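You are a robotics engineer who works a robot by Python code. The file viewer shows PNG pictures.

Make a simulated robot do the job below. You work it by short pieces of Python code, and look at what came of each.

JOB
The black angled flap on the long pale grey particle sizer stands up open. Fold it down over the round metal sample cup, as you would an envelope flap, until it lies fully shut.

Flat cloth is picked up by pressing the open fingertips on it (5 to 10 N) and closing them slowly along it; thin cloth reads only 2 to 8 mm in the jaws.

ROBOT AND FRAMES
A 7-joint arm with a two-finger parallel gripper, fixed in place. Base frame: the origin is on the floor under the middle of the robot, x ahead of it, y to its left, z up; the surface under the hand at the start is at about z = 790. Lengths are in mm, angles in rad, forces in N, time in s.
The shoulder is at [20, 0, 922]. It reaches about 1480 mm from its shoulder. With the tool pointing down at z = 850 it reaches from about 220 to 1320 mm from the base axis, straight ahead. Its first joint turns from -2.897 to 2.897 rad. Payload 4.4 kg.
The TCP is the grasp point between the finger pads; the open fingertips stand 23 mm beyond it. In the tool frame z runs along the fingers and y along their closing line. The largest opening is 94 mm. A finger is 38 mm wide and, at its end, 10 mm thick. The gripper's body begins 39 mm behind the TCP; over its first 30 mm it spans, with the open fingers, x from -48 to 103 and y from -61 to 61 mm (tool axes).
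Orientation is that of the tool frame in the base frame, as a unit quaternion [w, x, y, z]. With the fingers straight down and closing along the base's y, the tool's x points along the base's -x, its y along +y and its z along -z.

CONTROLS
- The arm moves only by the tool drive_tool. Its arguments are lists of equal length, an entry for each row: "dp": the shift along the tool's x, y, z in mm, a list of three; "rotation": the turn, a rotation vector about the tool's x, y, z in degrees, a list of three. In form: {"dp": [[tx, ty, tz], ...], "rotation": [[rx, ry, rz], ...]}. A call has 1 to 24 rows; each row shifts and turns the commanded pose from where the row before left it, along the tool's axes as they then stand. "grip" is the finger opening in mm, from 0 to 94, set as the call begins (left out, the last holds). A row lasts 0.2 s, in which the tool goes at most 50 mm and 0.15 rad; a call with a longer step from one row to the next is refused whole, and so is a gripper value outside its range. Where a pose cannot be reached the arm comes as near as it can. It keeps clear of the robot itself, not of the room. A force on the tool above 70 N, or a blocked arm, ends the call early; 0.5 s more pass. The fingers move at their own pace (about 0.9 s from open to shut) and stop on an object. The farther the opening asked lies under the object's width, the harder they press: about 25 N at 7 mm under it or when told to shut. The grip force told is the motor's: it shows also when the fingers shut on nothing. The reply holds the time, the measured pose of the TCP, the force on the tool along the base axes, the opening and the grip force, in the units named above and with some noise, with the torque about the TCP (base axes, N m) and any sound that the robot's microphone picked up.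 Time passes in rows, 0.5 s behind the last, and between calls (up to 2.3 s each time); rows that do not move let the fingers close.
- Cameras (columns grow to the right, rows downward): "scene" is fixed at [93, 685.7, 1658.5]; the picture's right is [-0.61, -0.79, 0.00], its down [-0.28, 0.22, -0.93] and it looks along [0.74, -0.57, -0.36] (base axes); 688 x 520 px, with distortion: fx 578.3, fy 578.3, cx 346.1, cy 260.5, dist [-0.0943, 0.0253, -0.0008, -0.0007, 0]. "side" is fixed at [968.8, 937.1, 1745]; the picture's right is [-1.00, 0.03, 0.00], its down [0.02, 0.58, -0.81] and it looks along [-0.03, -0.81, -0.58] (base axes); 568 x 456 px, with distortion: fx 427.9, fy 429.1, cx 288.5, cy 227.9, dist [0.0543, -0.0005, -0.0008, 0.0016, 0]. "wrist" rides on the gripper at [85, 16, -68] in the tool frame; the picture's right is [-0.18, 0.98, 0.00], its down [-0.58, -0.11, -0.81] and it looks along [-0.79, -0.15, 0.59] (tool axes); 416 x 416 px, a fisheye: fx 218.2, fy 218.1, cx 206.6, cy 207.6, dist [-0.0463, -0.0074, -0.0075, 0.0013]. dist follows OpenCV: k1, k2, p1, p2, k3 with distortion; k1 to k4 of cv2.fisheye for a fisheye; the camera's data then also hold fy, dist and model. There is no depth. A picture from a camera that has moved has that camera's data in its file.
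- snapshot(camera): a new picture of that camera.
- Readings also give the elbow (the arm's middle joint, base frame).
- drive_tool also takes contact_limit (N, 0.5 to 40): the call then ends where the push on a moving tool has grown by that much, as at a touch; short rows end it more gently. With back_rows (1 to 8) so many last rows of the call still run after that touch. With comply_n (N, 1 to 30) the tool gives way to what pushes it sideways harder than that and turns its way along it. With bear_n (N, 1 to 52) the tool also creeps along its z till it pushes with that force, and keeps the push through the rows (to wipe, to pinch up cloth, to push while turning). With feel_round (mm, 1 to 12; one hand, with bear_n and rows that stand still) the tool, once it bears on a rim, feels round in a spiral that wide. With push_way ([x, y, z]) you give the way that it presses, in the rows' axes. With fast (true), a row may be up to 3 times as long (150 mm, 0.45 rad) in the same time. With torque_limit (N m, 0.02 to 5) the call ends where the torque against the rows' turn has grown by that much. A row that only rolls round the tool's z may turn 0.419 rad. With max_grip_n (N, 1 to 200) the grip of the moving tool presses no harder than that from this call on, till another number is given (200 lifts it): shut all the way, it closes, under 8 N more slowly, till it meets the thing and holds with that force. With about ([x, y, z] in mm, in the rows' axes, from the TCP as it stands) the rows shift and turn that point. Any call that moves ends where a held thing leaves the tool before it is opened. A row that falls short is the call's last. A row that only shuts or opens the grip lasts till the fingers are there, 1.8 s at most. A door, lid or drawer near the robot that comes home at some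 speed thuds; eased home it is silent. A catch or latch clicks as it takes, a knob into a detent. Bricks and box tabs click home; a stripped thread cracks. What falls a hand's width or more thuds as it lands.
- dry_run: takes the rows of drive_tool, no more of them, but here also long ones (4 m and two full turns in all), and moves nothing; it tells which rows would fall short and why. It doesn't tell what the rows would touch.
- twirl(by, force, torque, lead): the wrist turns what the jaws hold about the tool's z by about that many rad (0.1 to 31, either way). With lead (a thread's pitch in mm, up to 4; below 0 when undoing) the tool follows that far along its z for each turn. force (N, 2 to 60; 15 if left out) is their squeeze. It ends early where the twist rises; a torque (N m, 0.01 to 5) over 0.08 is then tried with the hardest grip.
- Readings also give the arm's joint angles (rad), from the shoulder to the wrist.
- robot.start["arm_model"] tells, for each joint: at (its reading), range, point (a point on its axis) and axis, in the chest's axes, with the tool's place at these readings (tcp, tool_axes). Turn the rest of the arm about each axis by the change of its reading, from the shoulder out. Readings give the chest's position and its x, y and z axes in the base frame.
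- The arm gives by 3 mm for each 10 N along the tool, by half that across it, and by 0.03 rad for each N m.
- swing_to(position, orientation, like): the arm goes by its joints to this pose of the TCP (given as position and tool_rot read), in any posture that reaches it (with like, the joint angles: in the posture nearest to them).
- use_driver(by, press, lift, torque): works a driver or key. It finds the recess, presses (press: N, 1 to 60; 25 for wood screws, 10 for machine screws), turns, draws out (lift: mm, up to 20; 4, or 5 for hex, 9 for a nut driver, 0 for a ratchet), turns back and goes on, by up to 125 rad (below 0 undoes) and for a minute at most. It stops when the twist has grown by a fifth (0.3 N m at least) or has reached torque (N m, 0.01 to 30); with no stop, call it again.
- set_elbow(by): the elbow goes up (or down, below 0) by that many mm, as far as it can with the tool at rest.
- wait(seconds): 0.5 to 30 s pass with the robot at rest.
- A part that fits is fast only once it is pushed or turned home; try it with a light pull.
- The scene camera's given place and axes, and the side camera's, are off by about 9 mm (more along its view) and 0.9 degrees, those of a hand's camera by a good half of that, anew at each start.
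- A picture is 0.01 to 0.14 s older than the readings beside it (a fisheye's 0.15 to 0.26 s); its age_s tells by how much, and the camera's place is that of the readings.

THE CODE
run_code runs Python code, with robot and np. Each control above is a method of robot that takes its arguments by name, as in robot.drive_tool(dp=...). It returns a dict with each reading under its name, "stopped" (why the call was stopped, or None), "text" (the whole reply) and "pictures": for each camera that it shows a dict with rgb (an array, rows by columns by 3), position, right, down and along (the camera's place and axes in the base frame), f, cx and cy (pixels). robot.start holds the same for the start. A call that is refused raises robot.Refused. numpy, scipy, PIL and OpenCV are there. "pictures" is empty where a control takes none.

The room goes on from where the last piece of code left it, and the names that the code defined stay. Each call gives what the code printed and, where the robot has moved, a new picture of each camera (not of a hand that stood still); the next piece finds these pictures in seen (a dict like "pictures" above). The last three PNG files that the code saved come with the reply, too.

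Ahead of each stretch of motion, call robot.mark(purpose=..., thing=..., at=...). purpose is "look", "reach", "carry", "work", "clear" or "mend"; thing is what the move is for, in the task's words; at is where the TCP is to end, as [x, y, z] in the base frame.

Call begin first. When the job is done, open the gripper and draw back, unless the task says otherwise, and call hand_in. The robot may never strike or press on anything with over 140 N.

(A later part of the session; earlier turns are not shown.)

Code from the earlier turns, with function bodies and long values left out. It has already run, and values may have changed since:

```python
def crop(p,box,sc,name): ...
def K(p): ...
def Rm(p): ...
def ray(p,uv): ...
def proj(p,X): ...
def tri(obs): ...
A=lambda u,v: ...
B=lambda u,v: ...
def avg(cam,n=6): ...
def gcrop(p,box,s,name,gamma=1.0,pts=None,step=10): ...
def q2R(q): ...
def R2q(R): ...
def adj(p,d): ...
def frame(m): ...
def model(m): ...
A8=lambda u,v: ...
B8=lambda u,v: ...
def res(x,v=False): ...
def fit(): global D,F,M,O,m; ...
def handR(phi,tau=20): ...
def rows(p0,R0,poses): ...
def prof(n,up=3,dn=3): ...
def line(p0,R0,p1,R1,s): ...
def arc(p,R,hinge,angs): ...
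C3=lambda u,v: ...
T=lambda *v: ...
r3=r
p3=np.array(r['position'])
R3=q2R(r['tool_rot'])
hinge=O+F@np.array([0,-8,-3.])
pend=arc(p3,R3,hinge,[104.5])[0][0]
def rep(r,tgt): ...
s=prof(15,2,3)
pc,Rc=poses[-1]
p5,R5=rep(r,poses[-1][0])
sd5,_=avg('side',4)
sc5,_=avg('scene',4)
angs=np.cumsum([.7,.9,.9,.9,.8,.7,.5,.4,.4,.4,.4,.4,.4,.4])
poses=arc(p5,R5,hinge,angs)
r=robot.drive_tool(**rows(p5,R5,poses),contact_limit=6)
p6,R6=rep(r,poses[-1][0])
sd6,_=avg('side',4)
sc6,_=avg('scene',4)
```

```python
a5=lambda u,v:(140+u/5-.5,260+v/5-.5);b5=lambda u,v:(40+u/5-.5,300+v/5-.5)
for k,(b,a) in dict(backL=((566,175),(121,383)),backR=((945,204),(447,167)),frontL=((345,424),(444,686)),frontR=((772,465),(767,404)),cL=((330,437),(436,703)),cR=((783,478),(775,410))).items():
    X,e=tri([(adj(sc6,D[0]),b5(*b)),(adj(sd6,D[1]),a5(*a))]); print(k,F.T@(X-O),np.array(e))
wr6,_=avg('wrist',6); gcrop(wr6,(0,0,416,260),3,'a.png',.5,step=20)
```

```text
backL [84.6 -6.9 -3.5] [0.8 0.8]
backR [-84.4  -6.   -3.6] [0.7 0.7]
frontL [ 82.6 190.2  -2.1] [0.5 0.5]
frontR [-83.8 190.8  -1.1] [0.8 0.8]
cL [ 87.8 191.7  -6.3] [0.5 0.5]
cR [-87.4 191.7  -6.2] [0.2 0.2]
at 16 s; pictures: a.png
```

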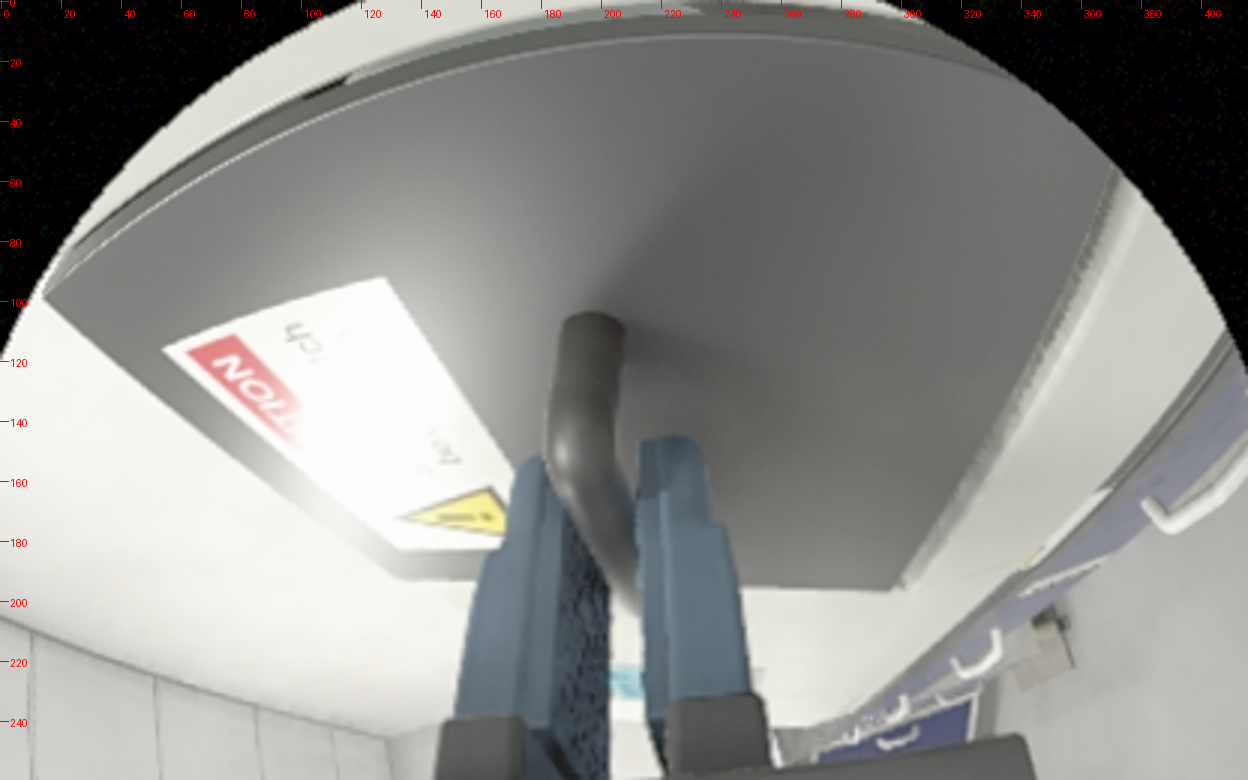

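```python
poses=arc(p6,R6,hinge,np.cumsum([.25]*7))
r=robot.drive_tool(**rows(p6,R6,poses),contact_limit=10); print(r['text']); r7=r
p7,R7=rep(r,poses[-1][0])
sd7,_=avg('side',4);sc7,_=avg('scene',4);wr7,_=avg('wrist',6)
gcrop(sd7,(140,260,380,456),5,'a.png',.7);gcrop(sc7,(40,300,280,520),5,'b.png',.7); gcrop(wr7,(0,0,416,260),3,'c.png',.5,step=20)
```

```text
time: 18.3
position: [947.8, 480.4, 989.7]
tool_rot: [0.365, -0.39, 0.651, -0.538]
force: [3.2, -1.3, -0.2]
wrist_torque: [-0.05, 0.05, -0.11]
opening: 9.8
gripper_force: 24.8
joint angles: [-0.623, 0.387, 0.606, 1.276, -1.794, 1.08, 0.77]
elbow: [375.3, 258.3, 1380.2]
joints allow a turn about the tool's z of: [2.443, -3.84]
chest position: [-1.0, -0.7, 921.6]
chest axes: [[1.0, 0.0, 0.0], [0.0, 1.0, 0.0], [0.0, 0.0, 1.0]]
stopped in row 7: the force on the tool changed by as much as was asked; the commanded pose now lies on the row's line, as far along as the tool got
err [0.4 2.3 6. ] bar a,r,ang [  0.9 266.8 -18.1] force a,rad,tan [ 1.3 -3.   1.2]
at 18 s; pictures: scene, wrist, side, a.png, b.png, c.png
```

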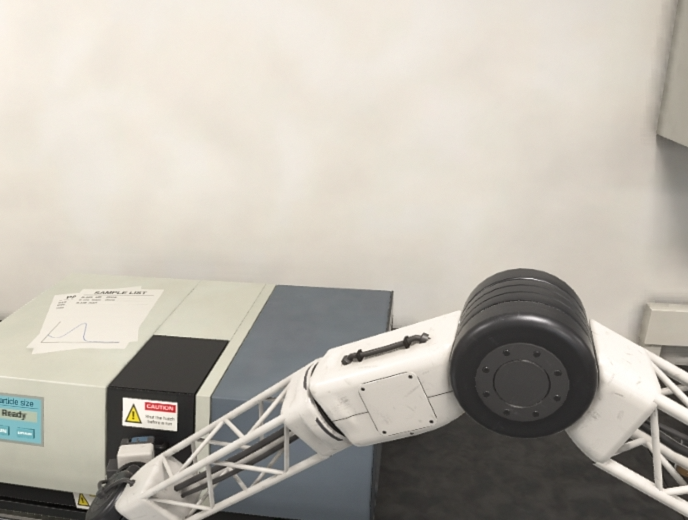

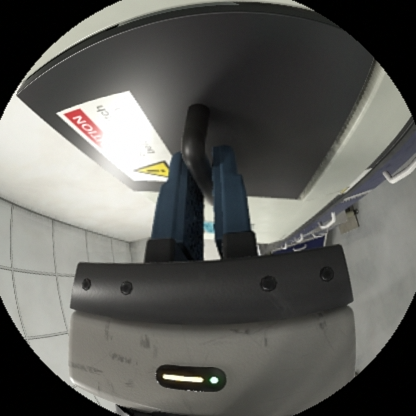

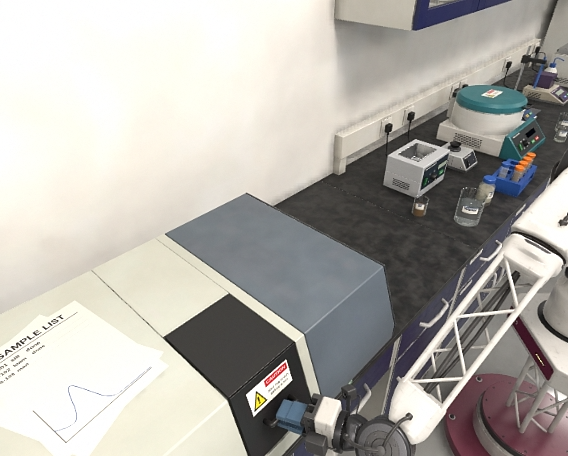

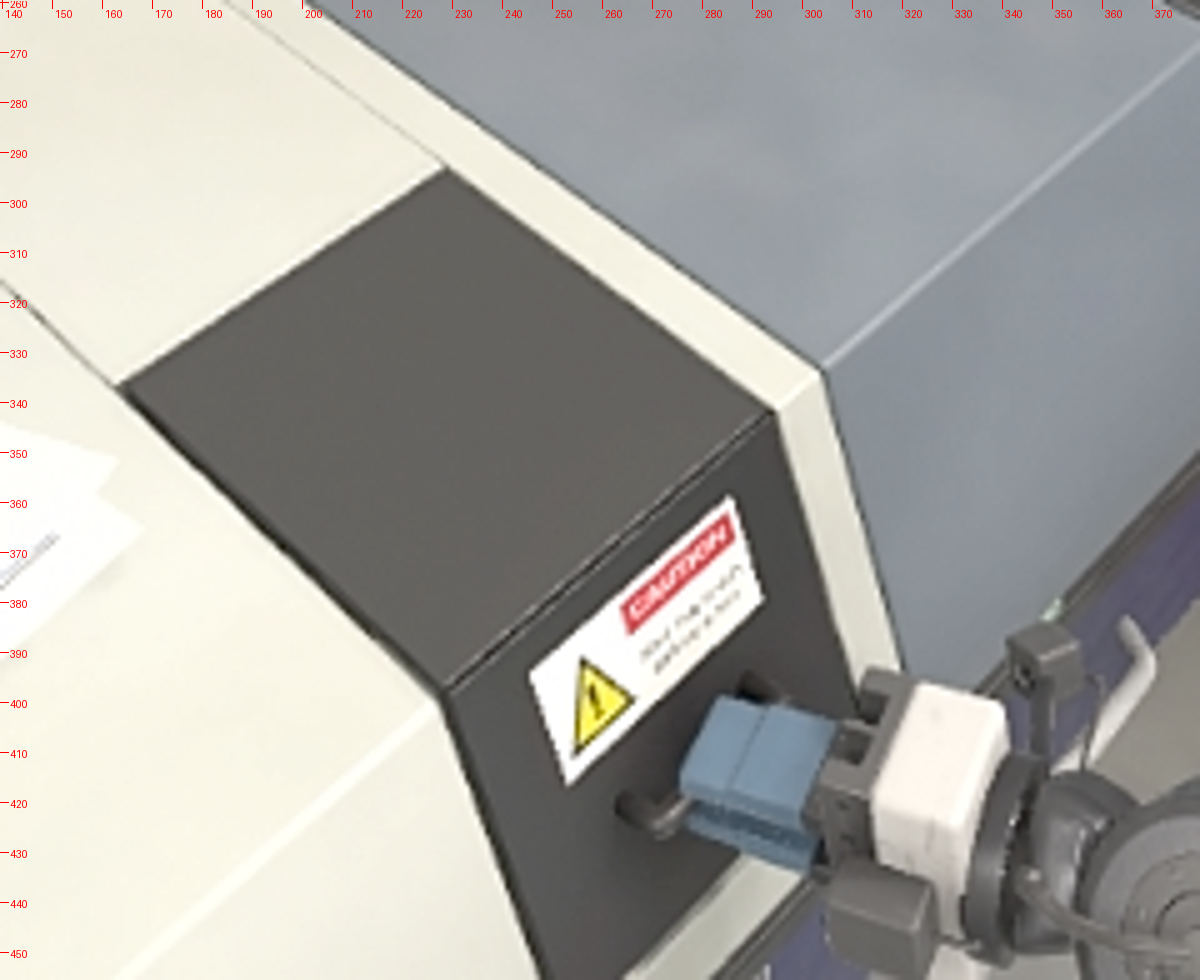

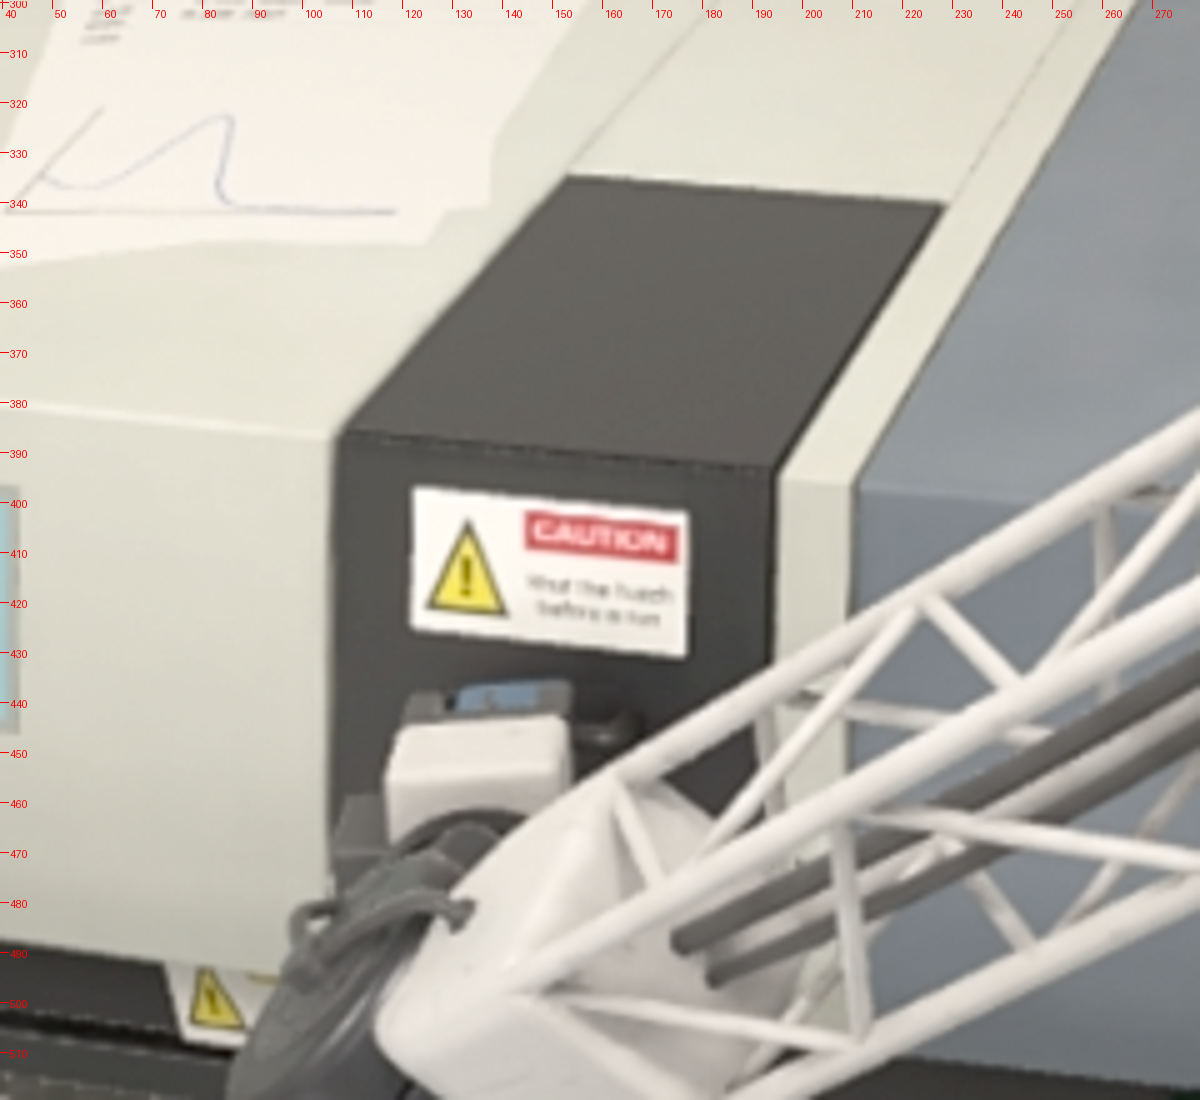

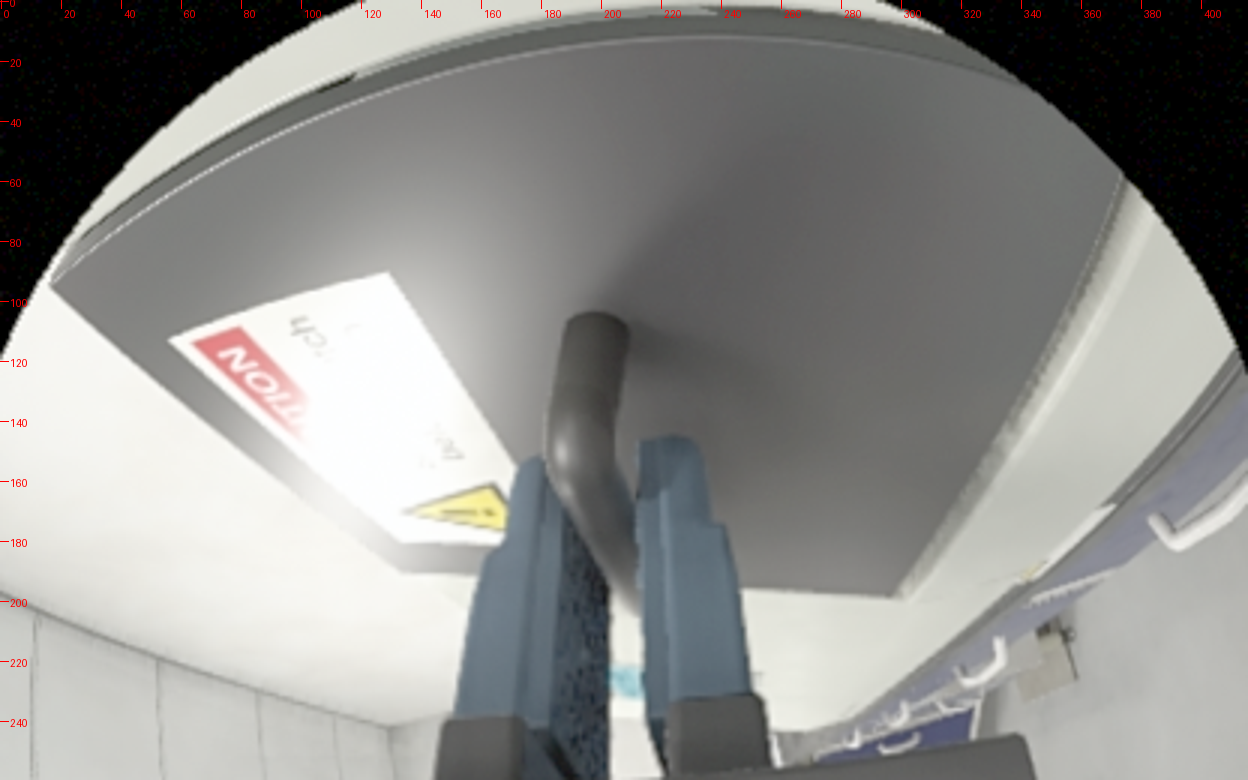

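```python
pb=p7-140*R7[:,2]+np.array([0,0,15.])
robot.mark(purpose="clear",thing="black angled flap",at=pb.tolist())
s=prof(8,3,2)
poses=[(p7,R7)]*3+[(p7-140*t*R7[:,2]+np.array([0,0,15.])*t*t,R7) for t in s]
rw=rows(p7,R7,poses)
for i in range(3): rw['dp'][i]=[0,0,0];rw['rotation'][i]=[0,0,0]
t=robot.dry_run(**rw)['text'];print(t)
if 'every row' in t:
    r=robot.drive_tool(**rw,grip=32); print(r['text'])
sd8,_=avg('side',4);sc8,_=avg('scene',4);wr8,_=avg('wrist',6)
gcrop(sd8,(140,260,380,456),5,'a.png',.7);gcrop(sc8,(40,300,280,520),5,'b.png',.7); gcrop(wr8,(0,0,416,260),3,'c.png',.6,step=20)
```

```text
every row is in reach
time: 21.3
position: [821.1, 538.5, 1024.6]
tool_rot: [0.366, -0.391, 0.651, -0.538]
force: [-0.2, 0.7, 0.6]
wrist_torque: [-0.01, 0.02, 0.04]
opening: 32.0
gripper_force: 0.0
joint angles: [-0.761, 0.264, 0.628, 1.389, -1.703, 1.185, 0.764]
elbow: [297.1, 264.0, 1424.4]
joints allow a turn about the tool's z of: [2.618, -3.84]
chest position: [-1.0, -0.7, 921.6]
chest axes: [[1.0, 0.0, 0.0], [0.0, 1.0, 0.0], [0.0, 0.0, 1.0]]
at 21 s; pictures: scene, wrist, side, a.png, b.png, c.png
```

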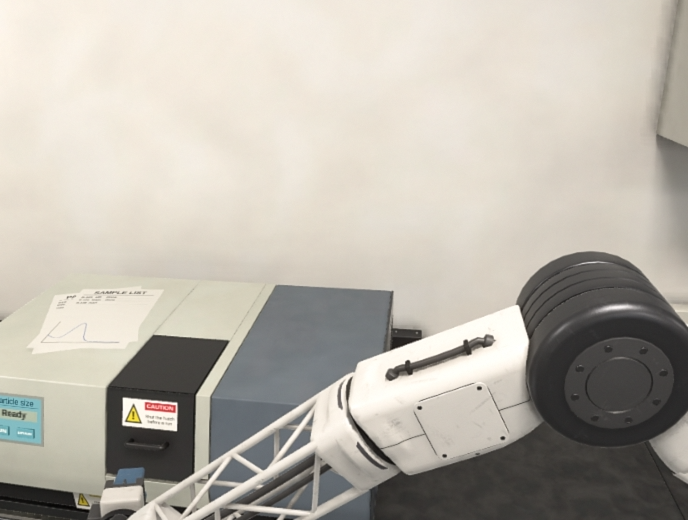

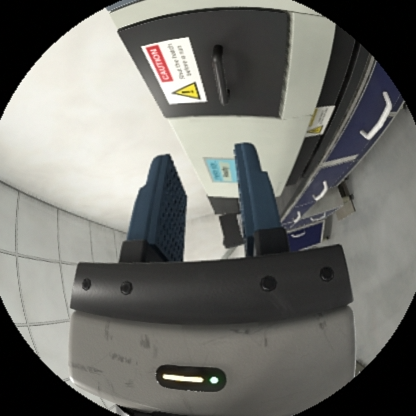

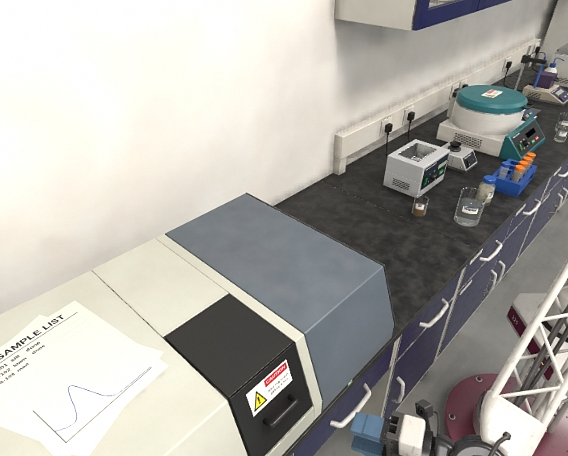

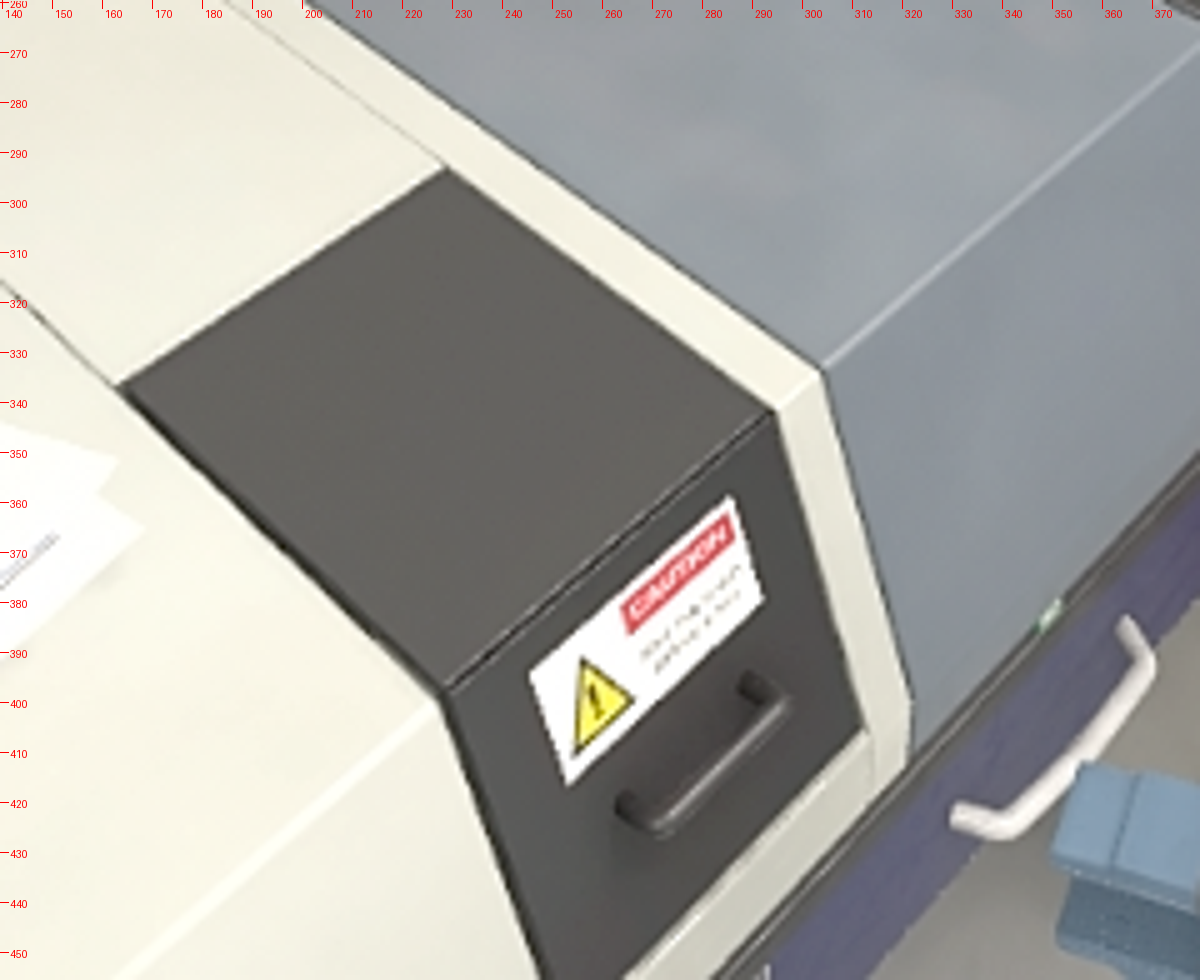

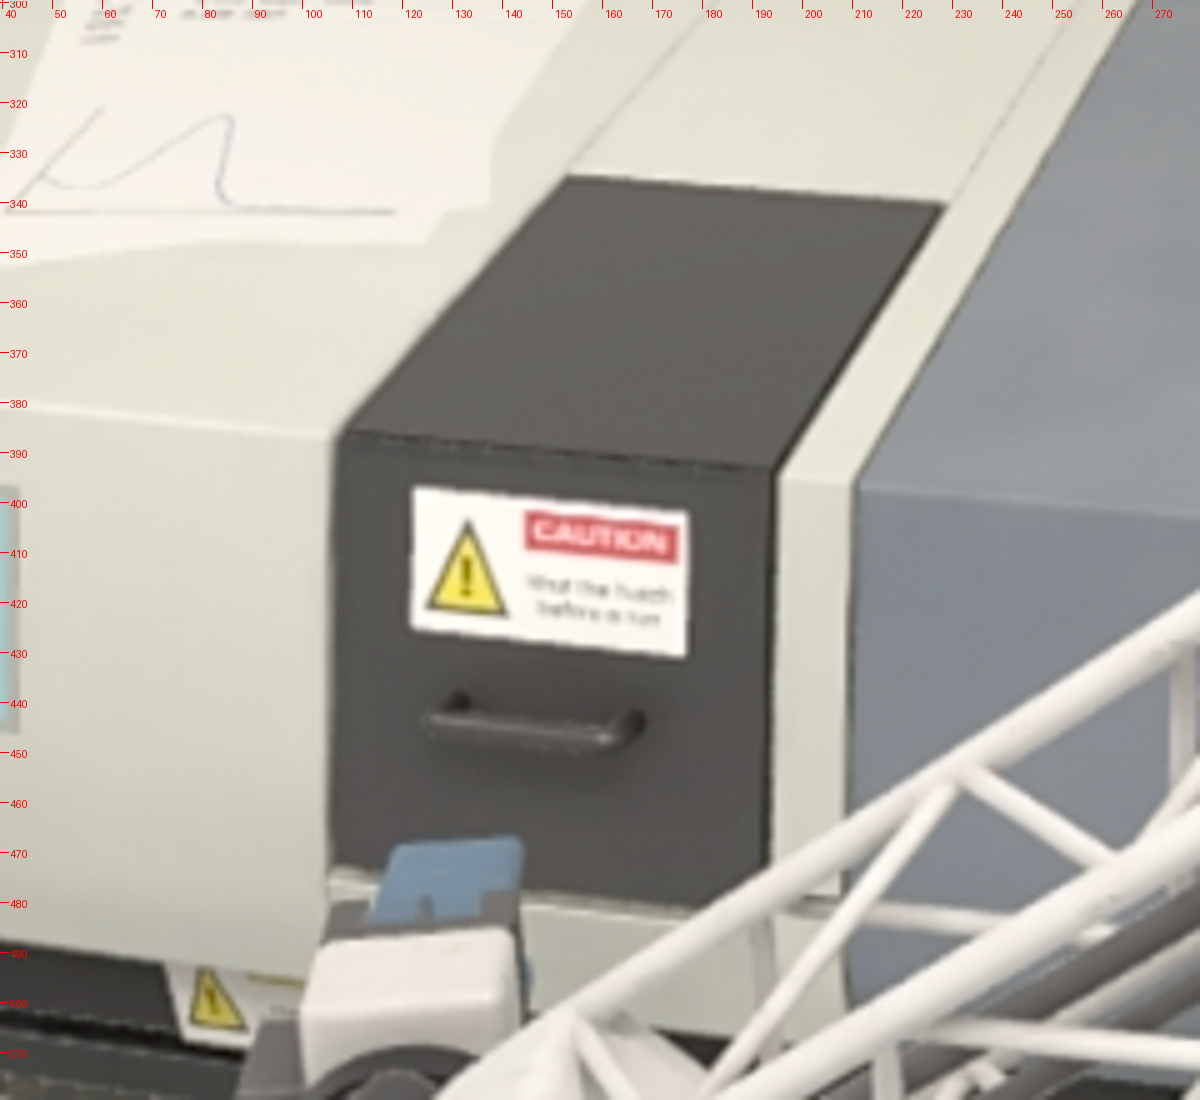

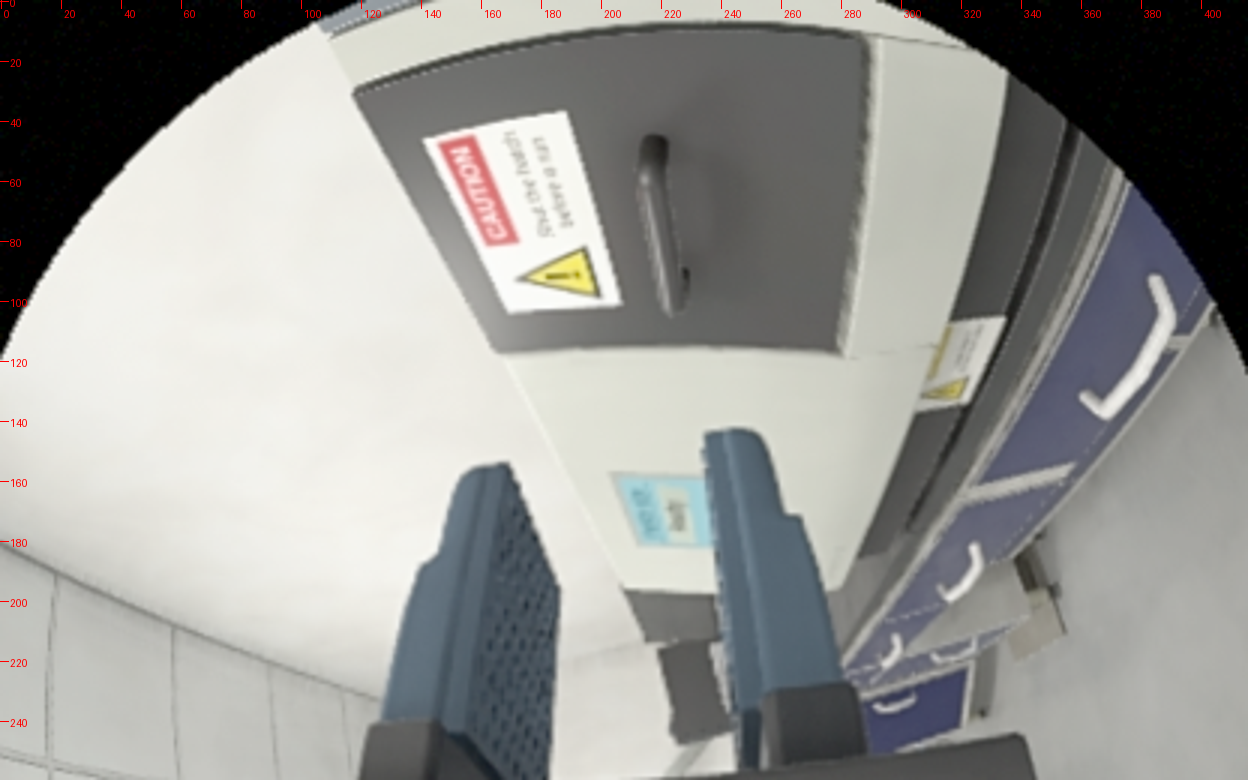

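Request:
hand_in()

```text
Handed in.
```

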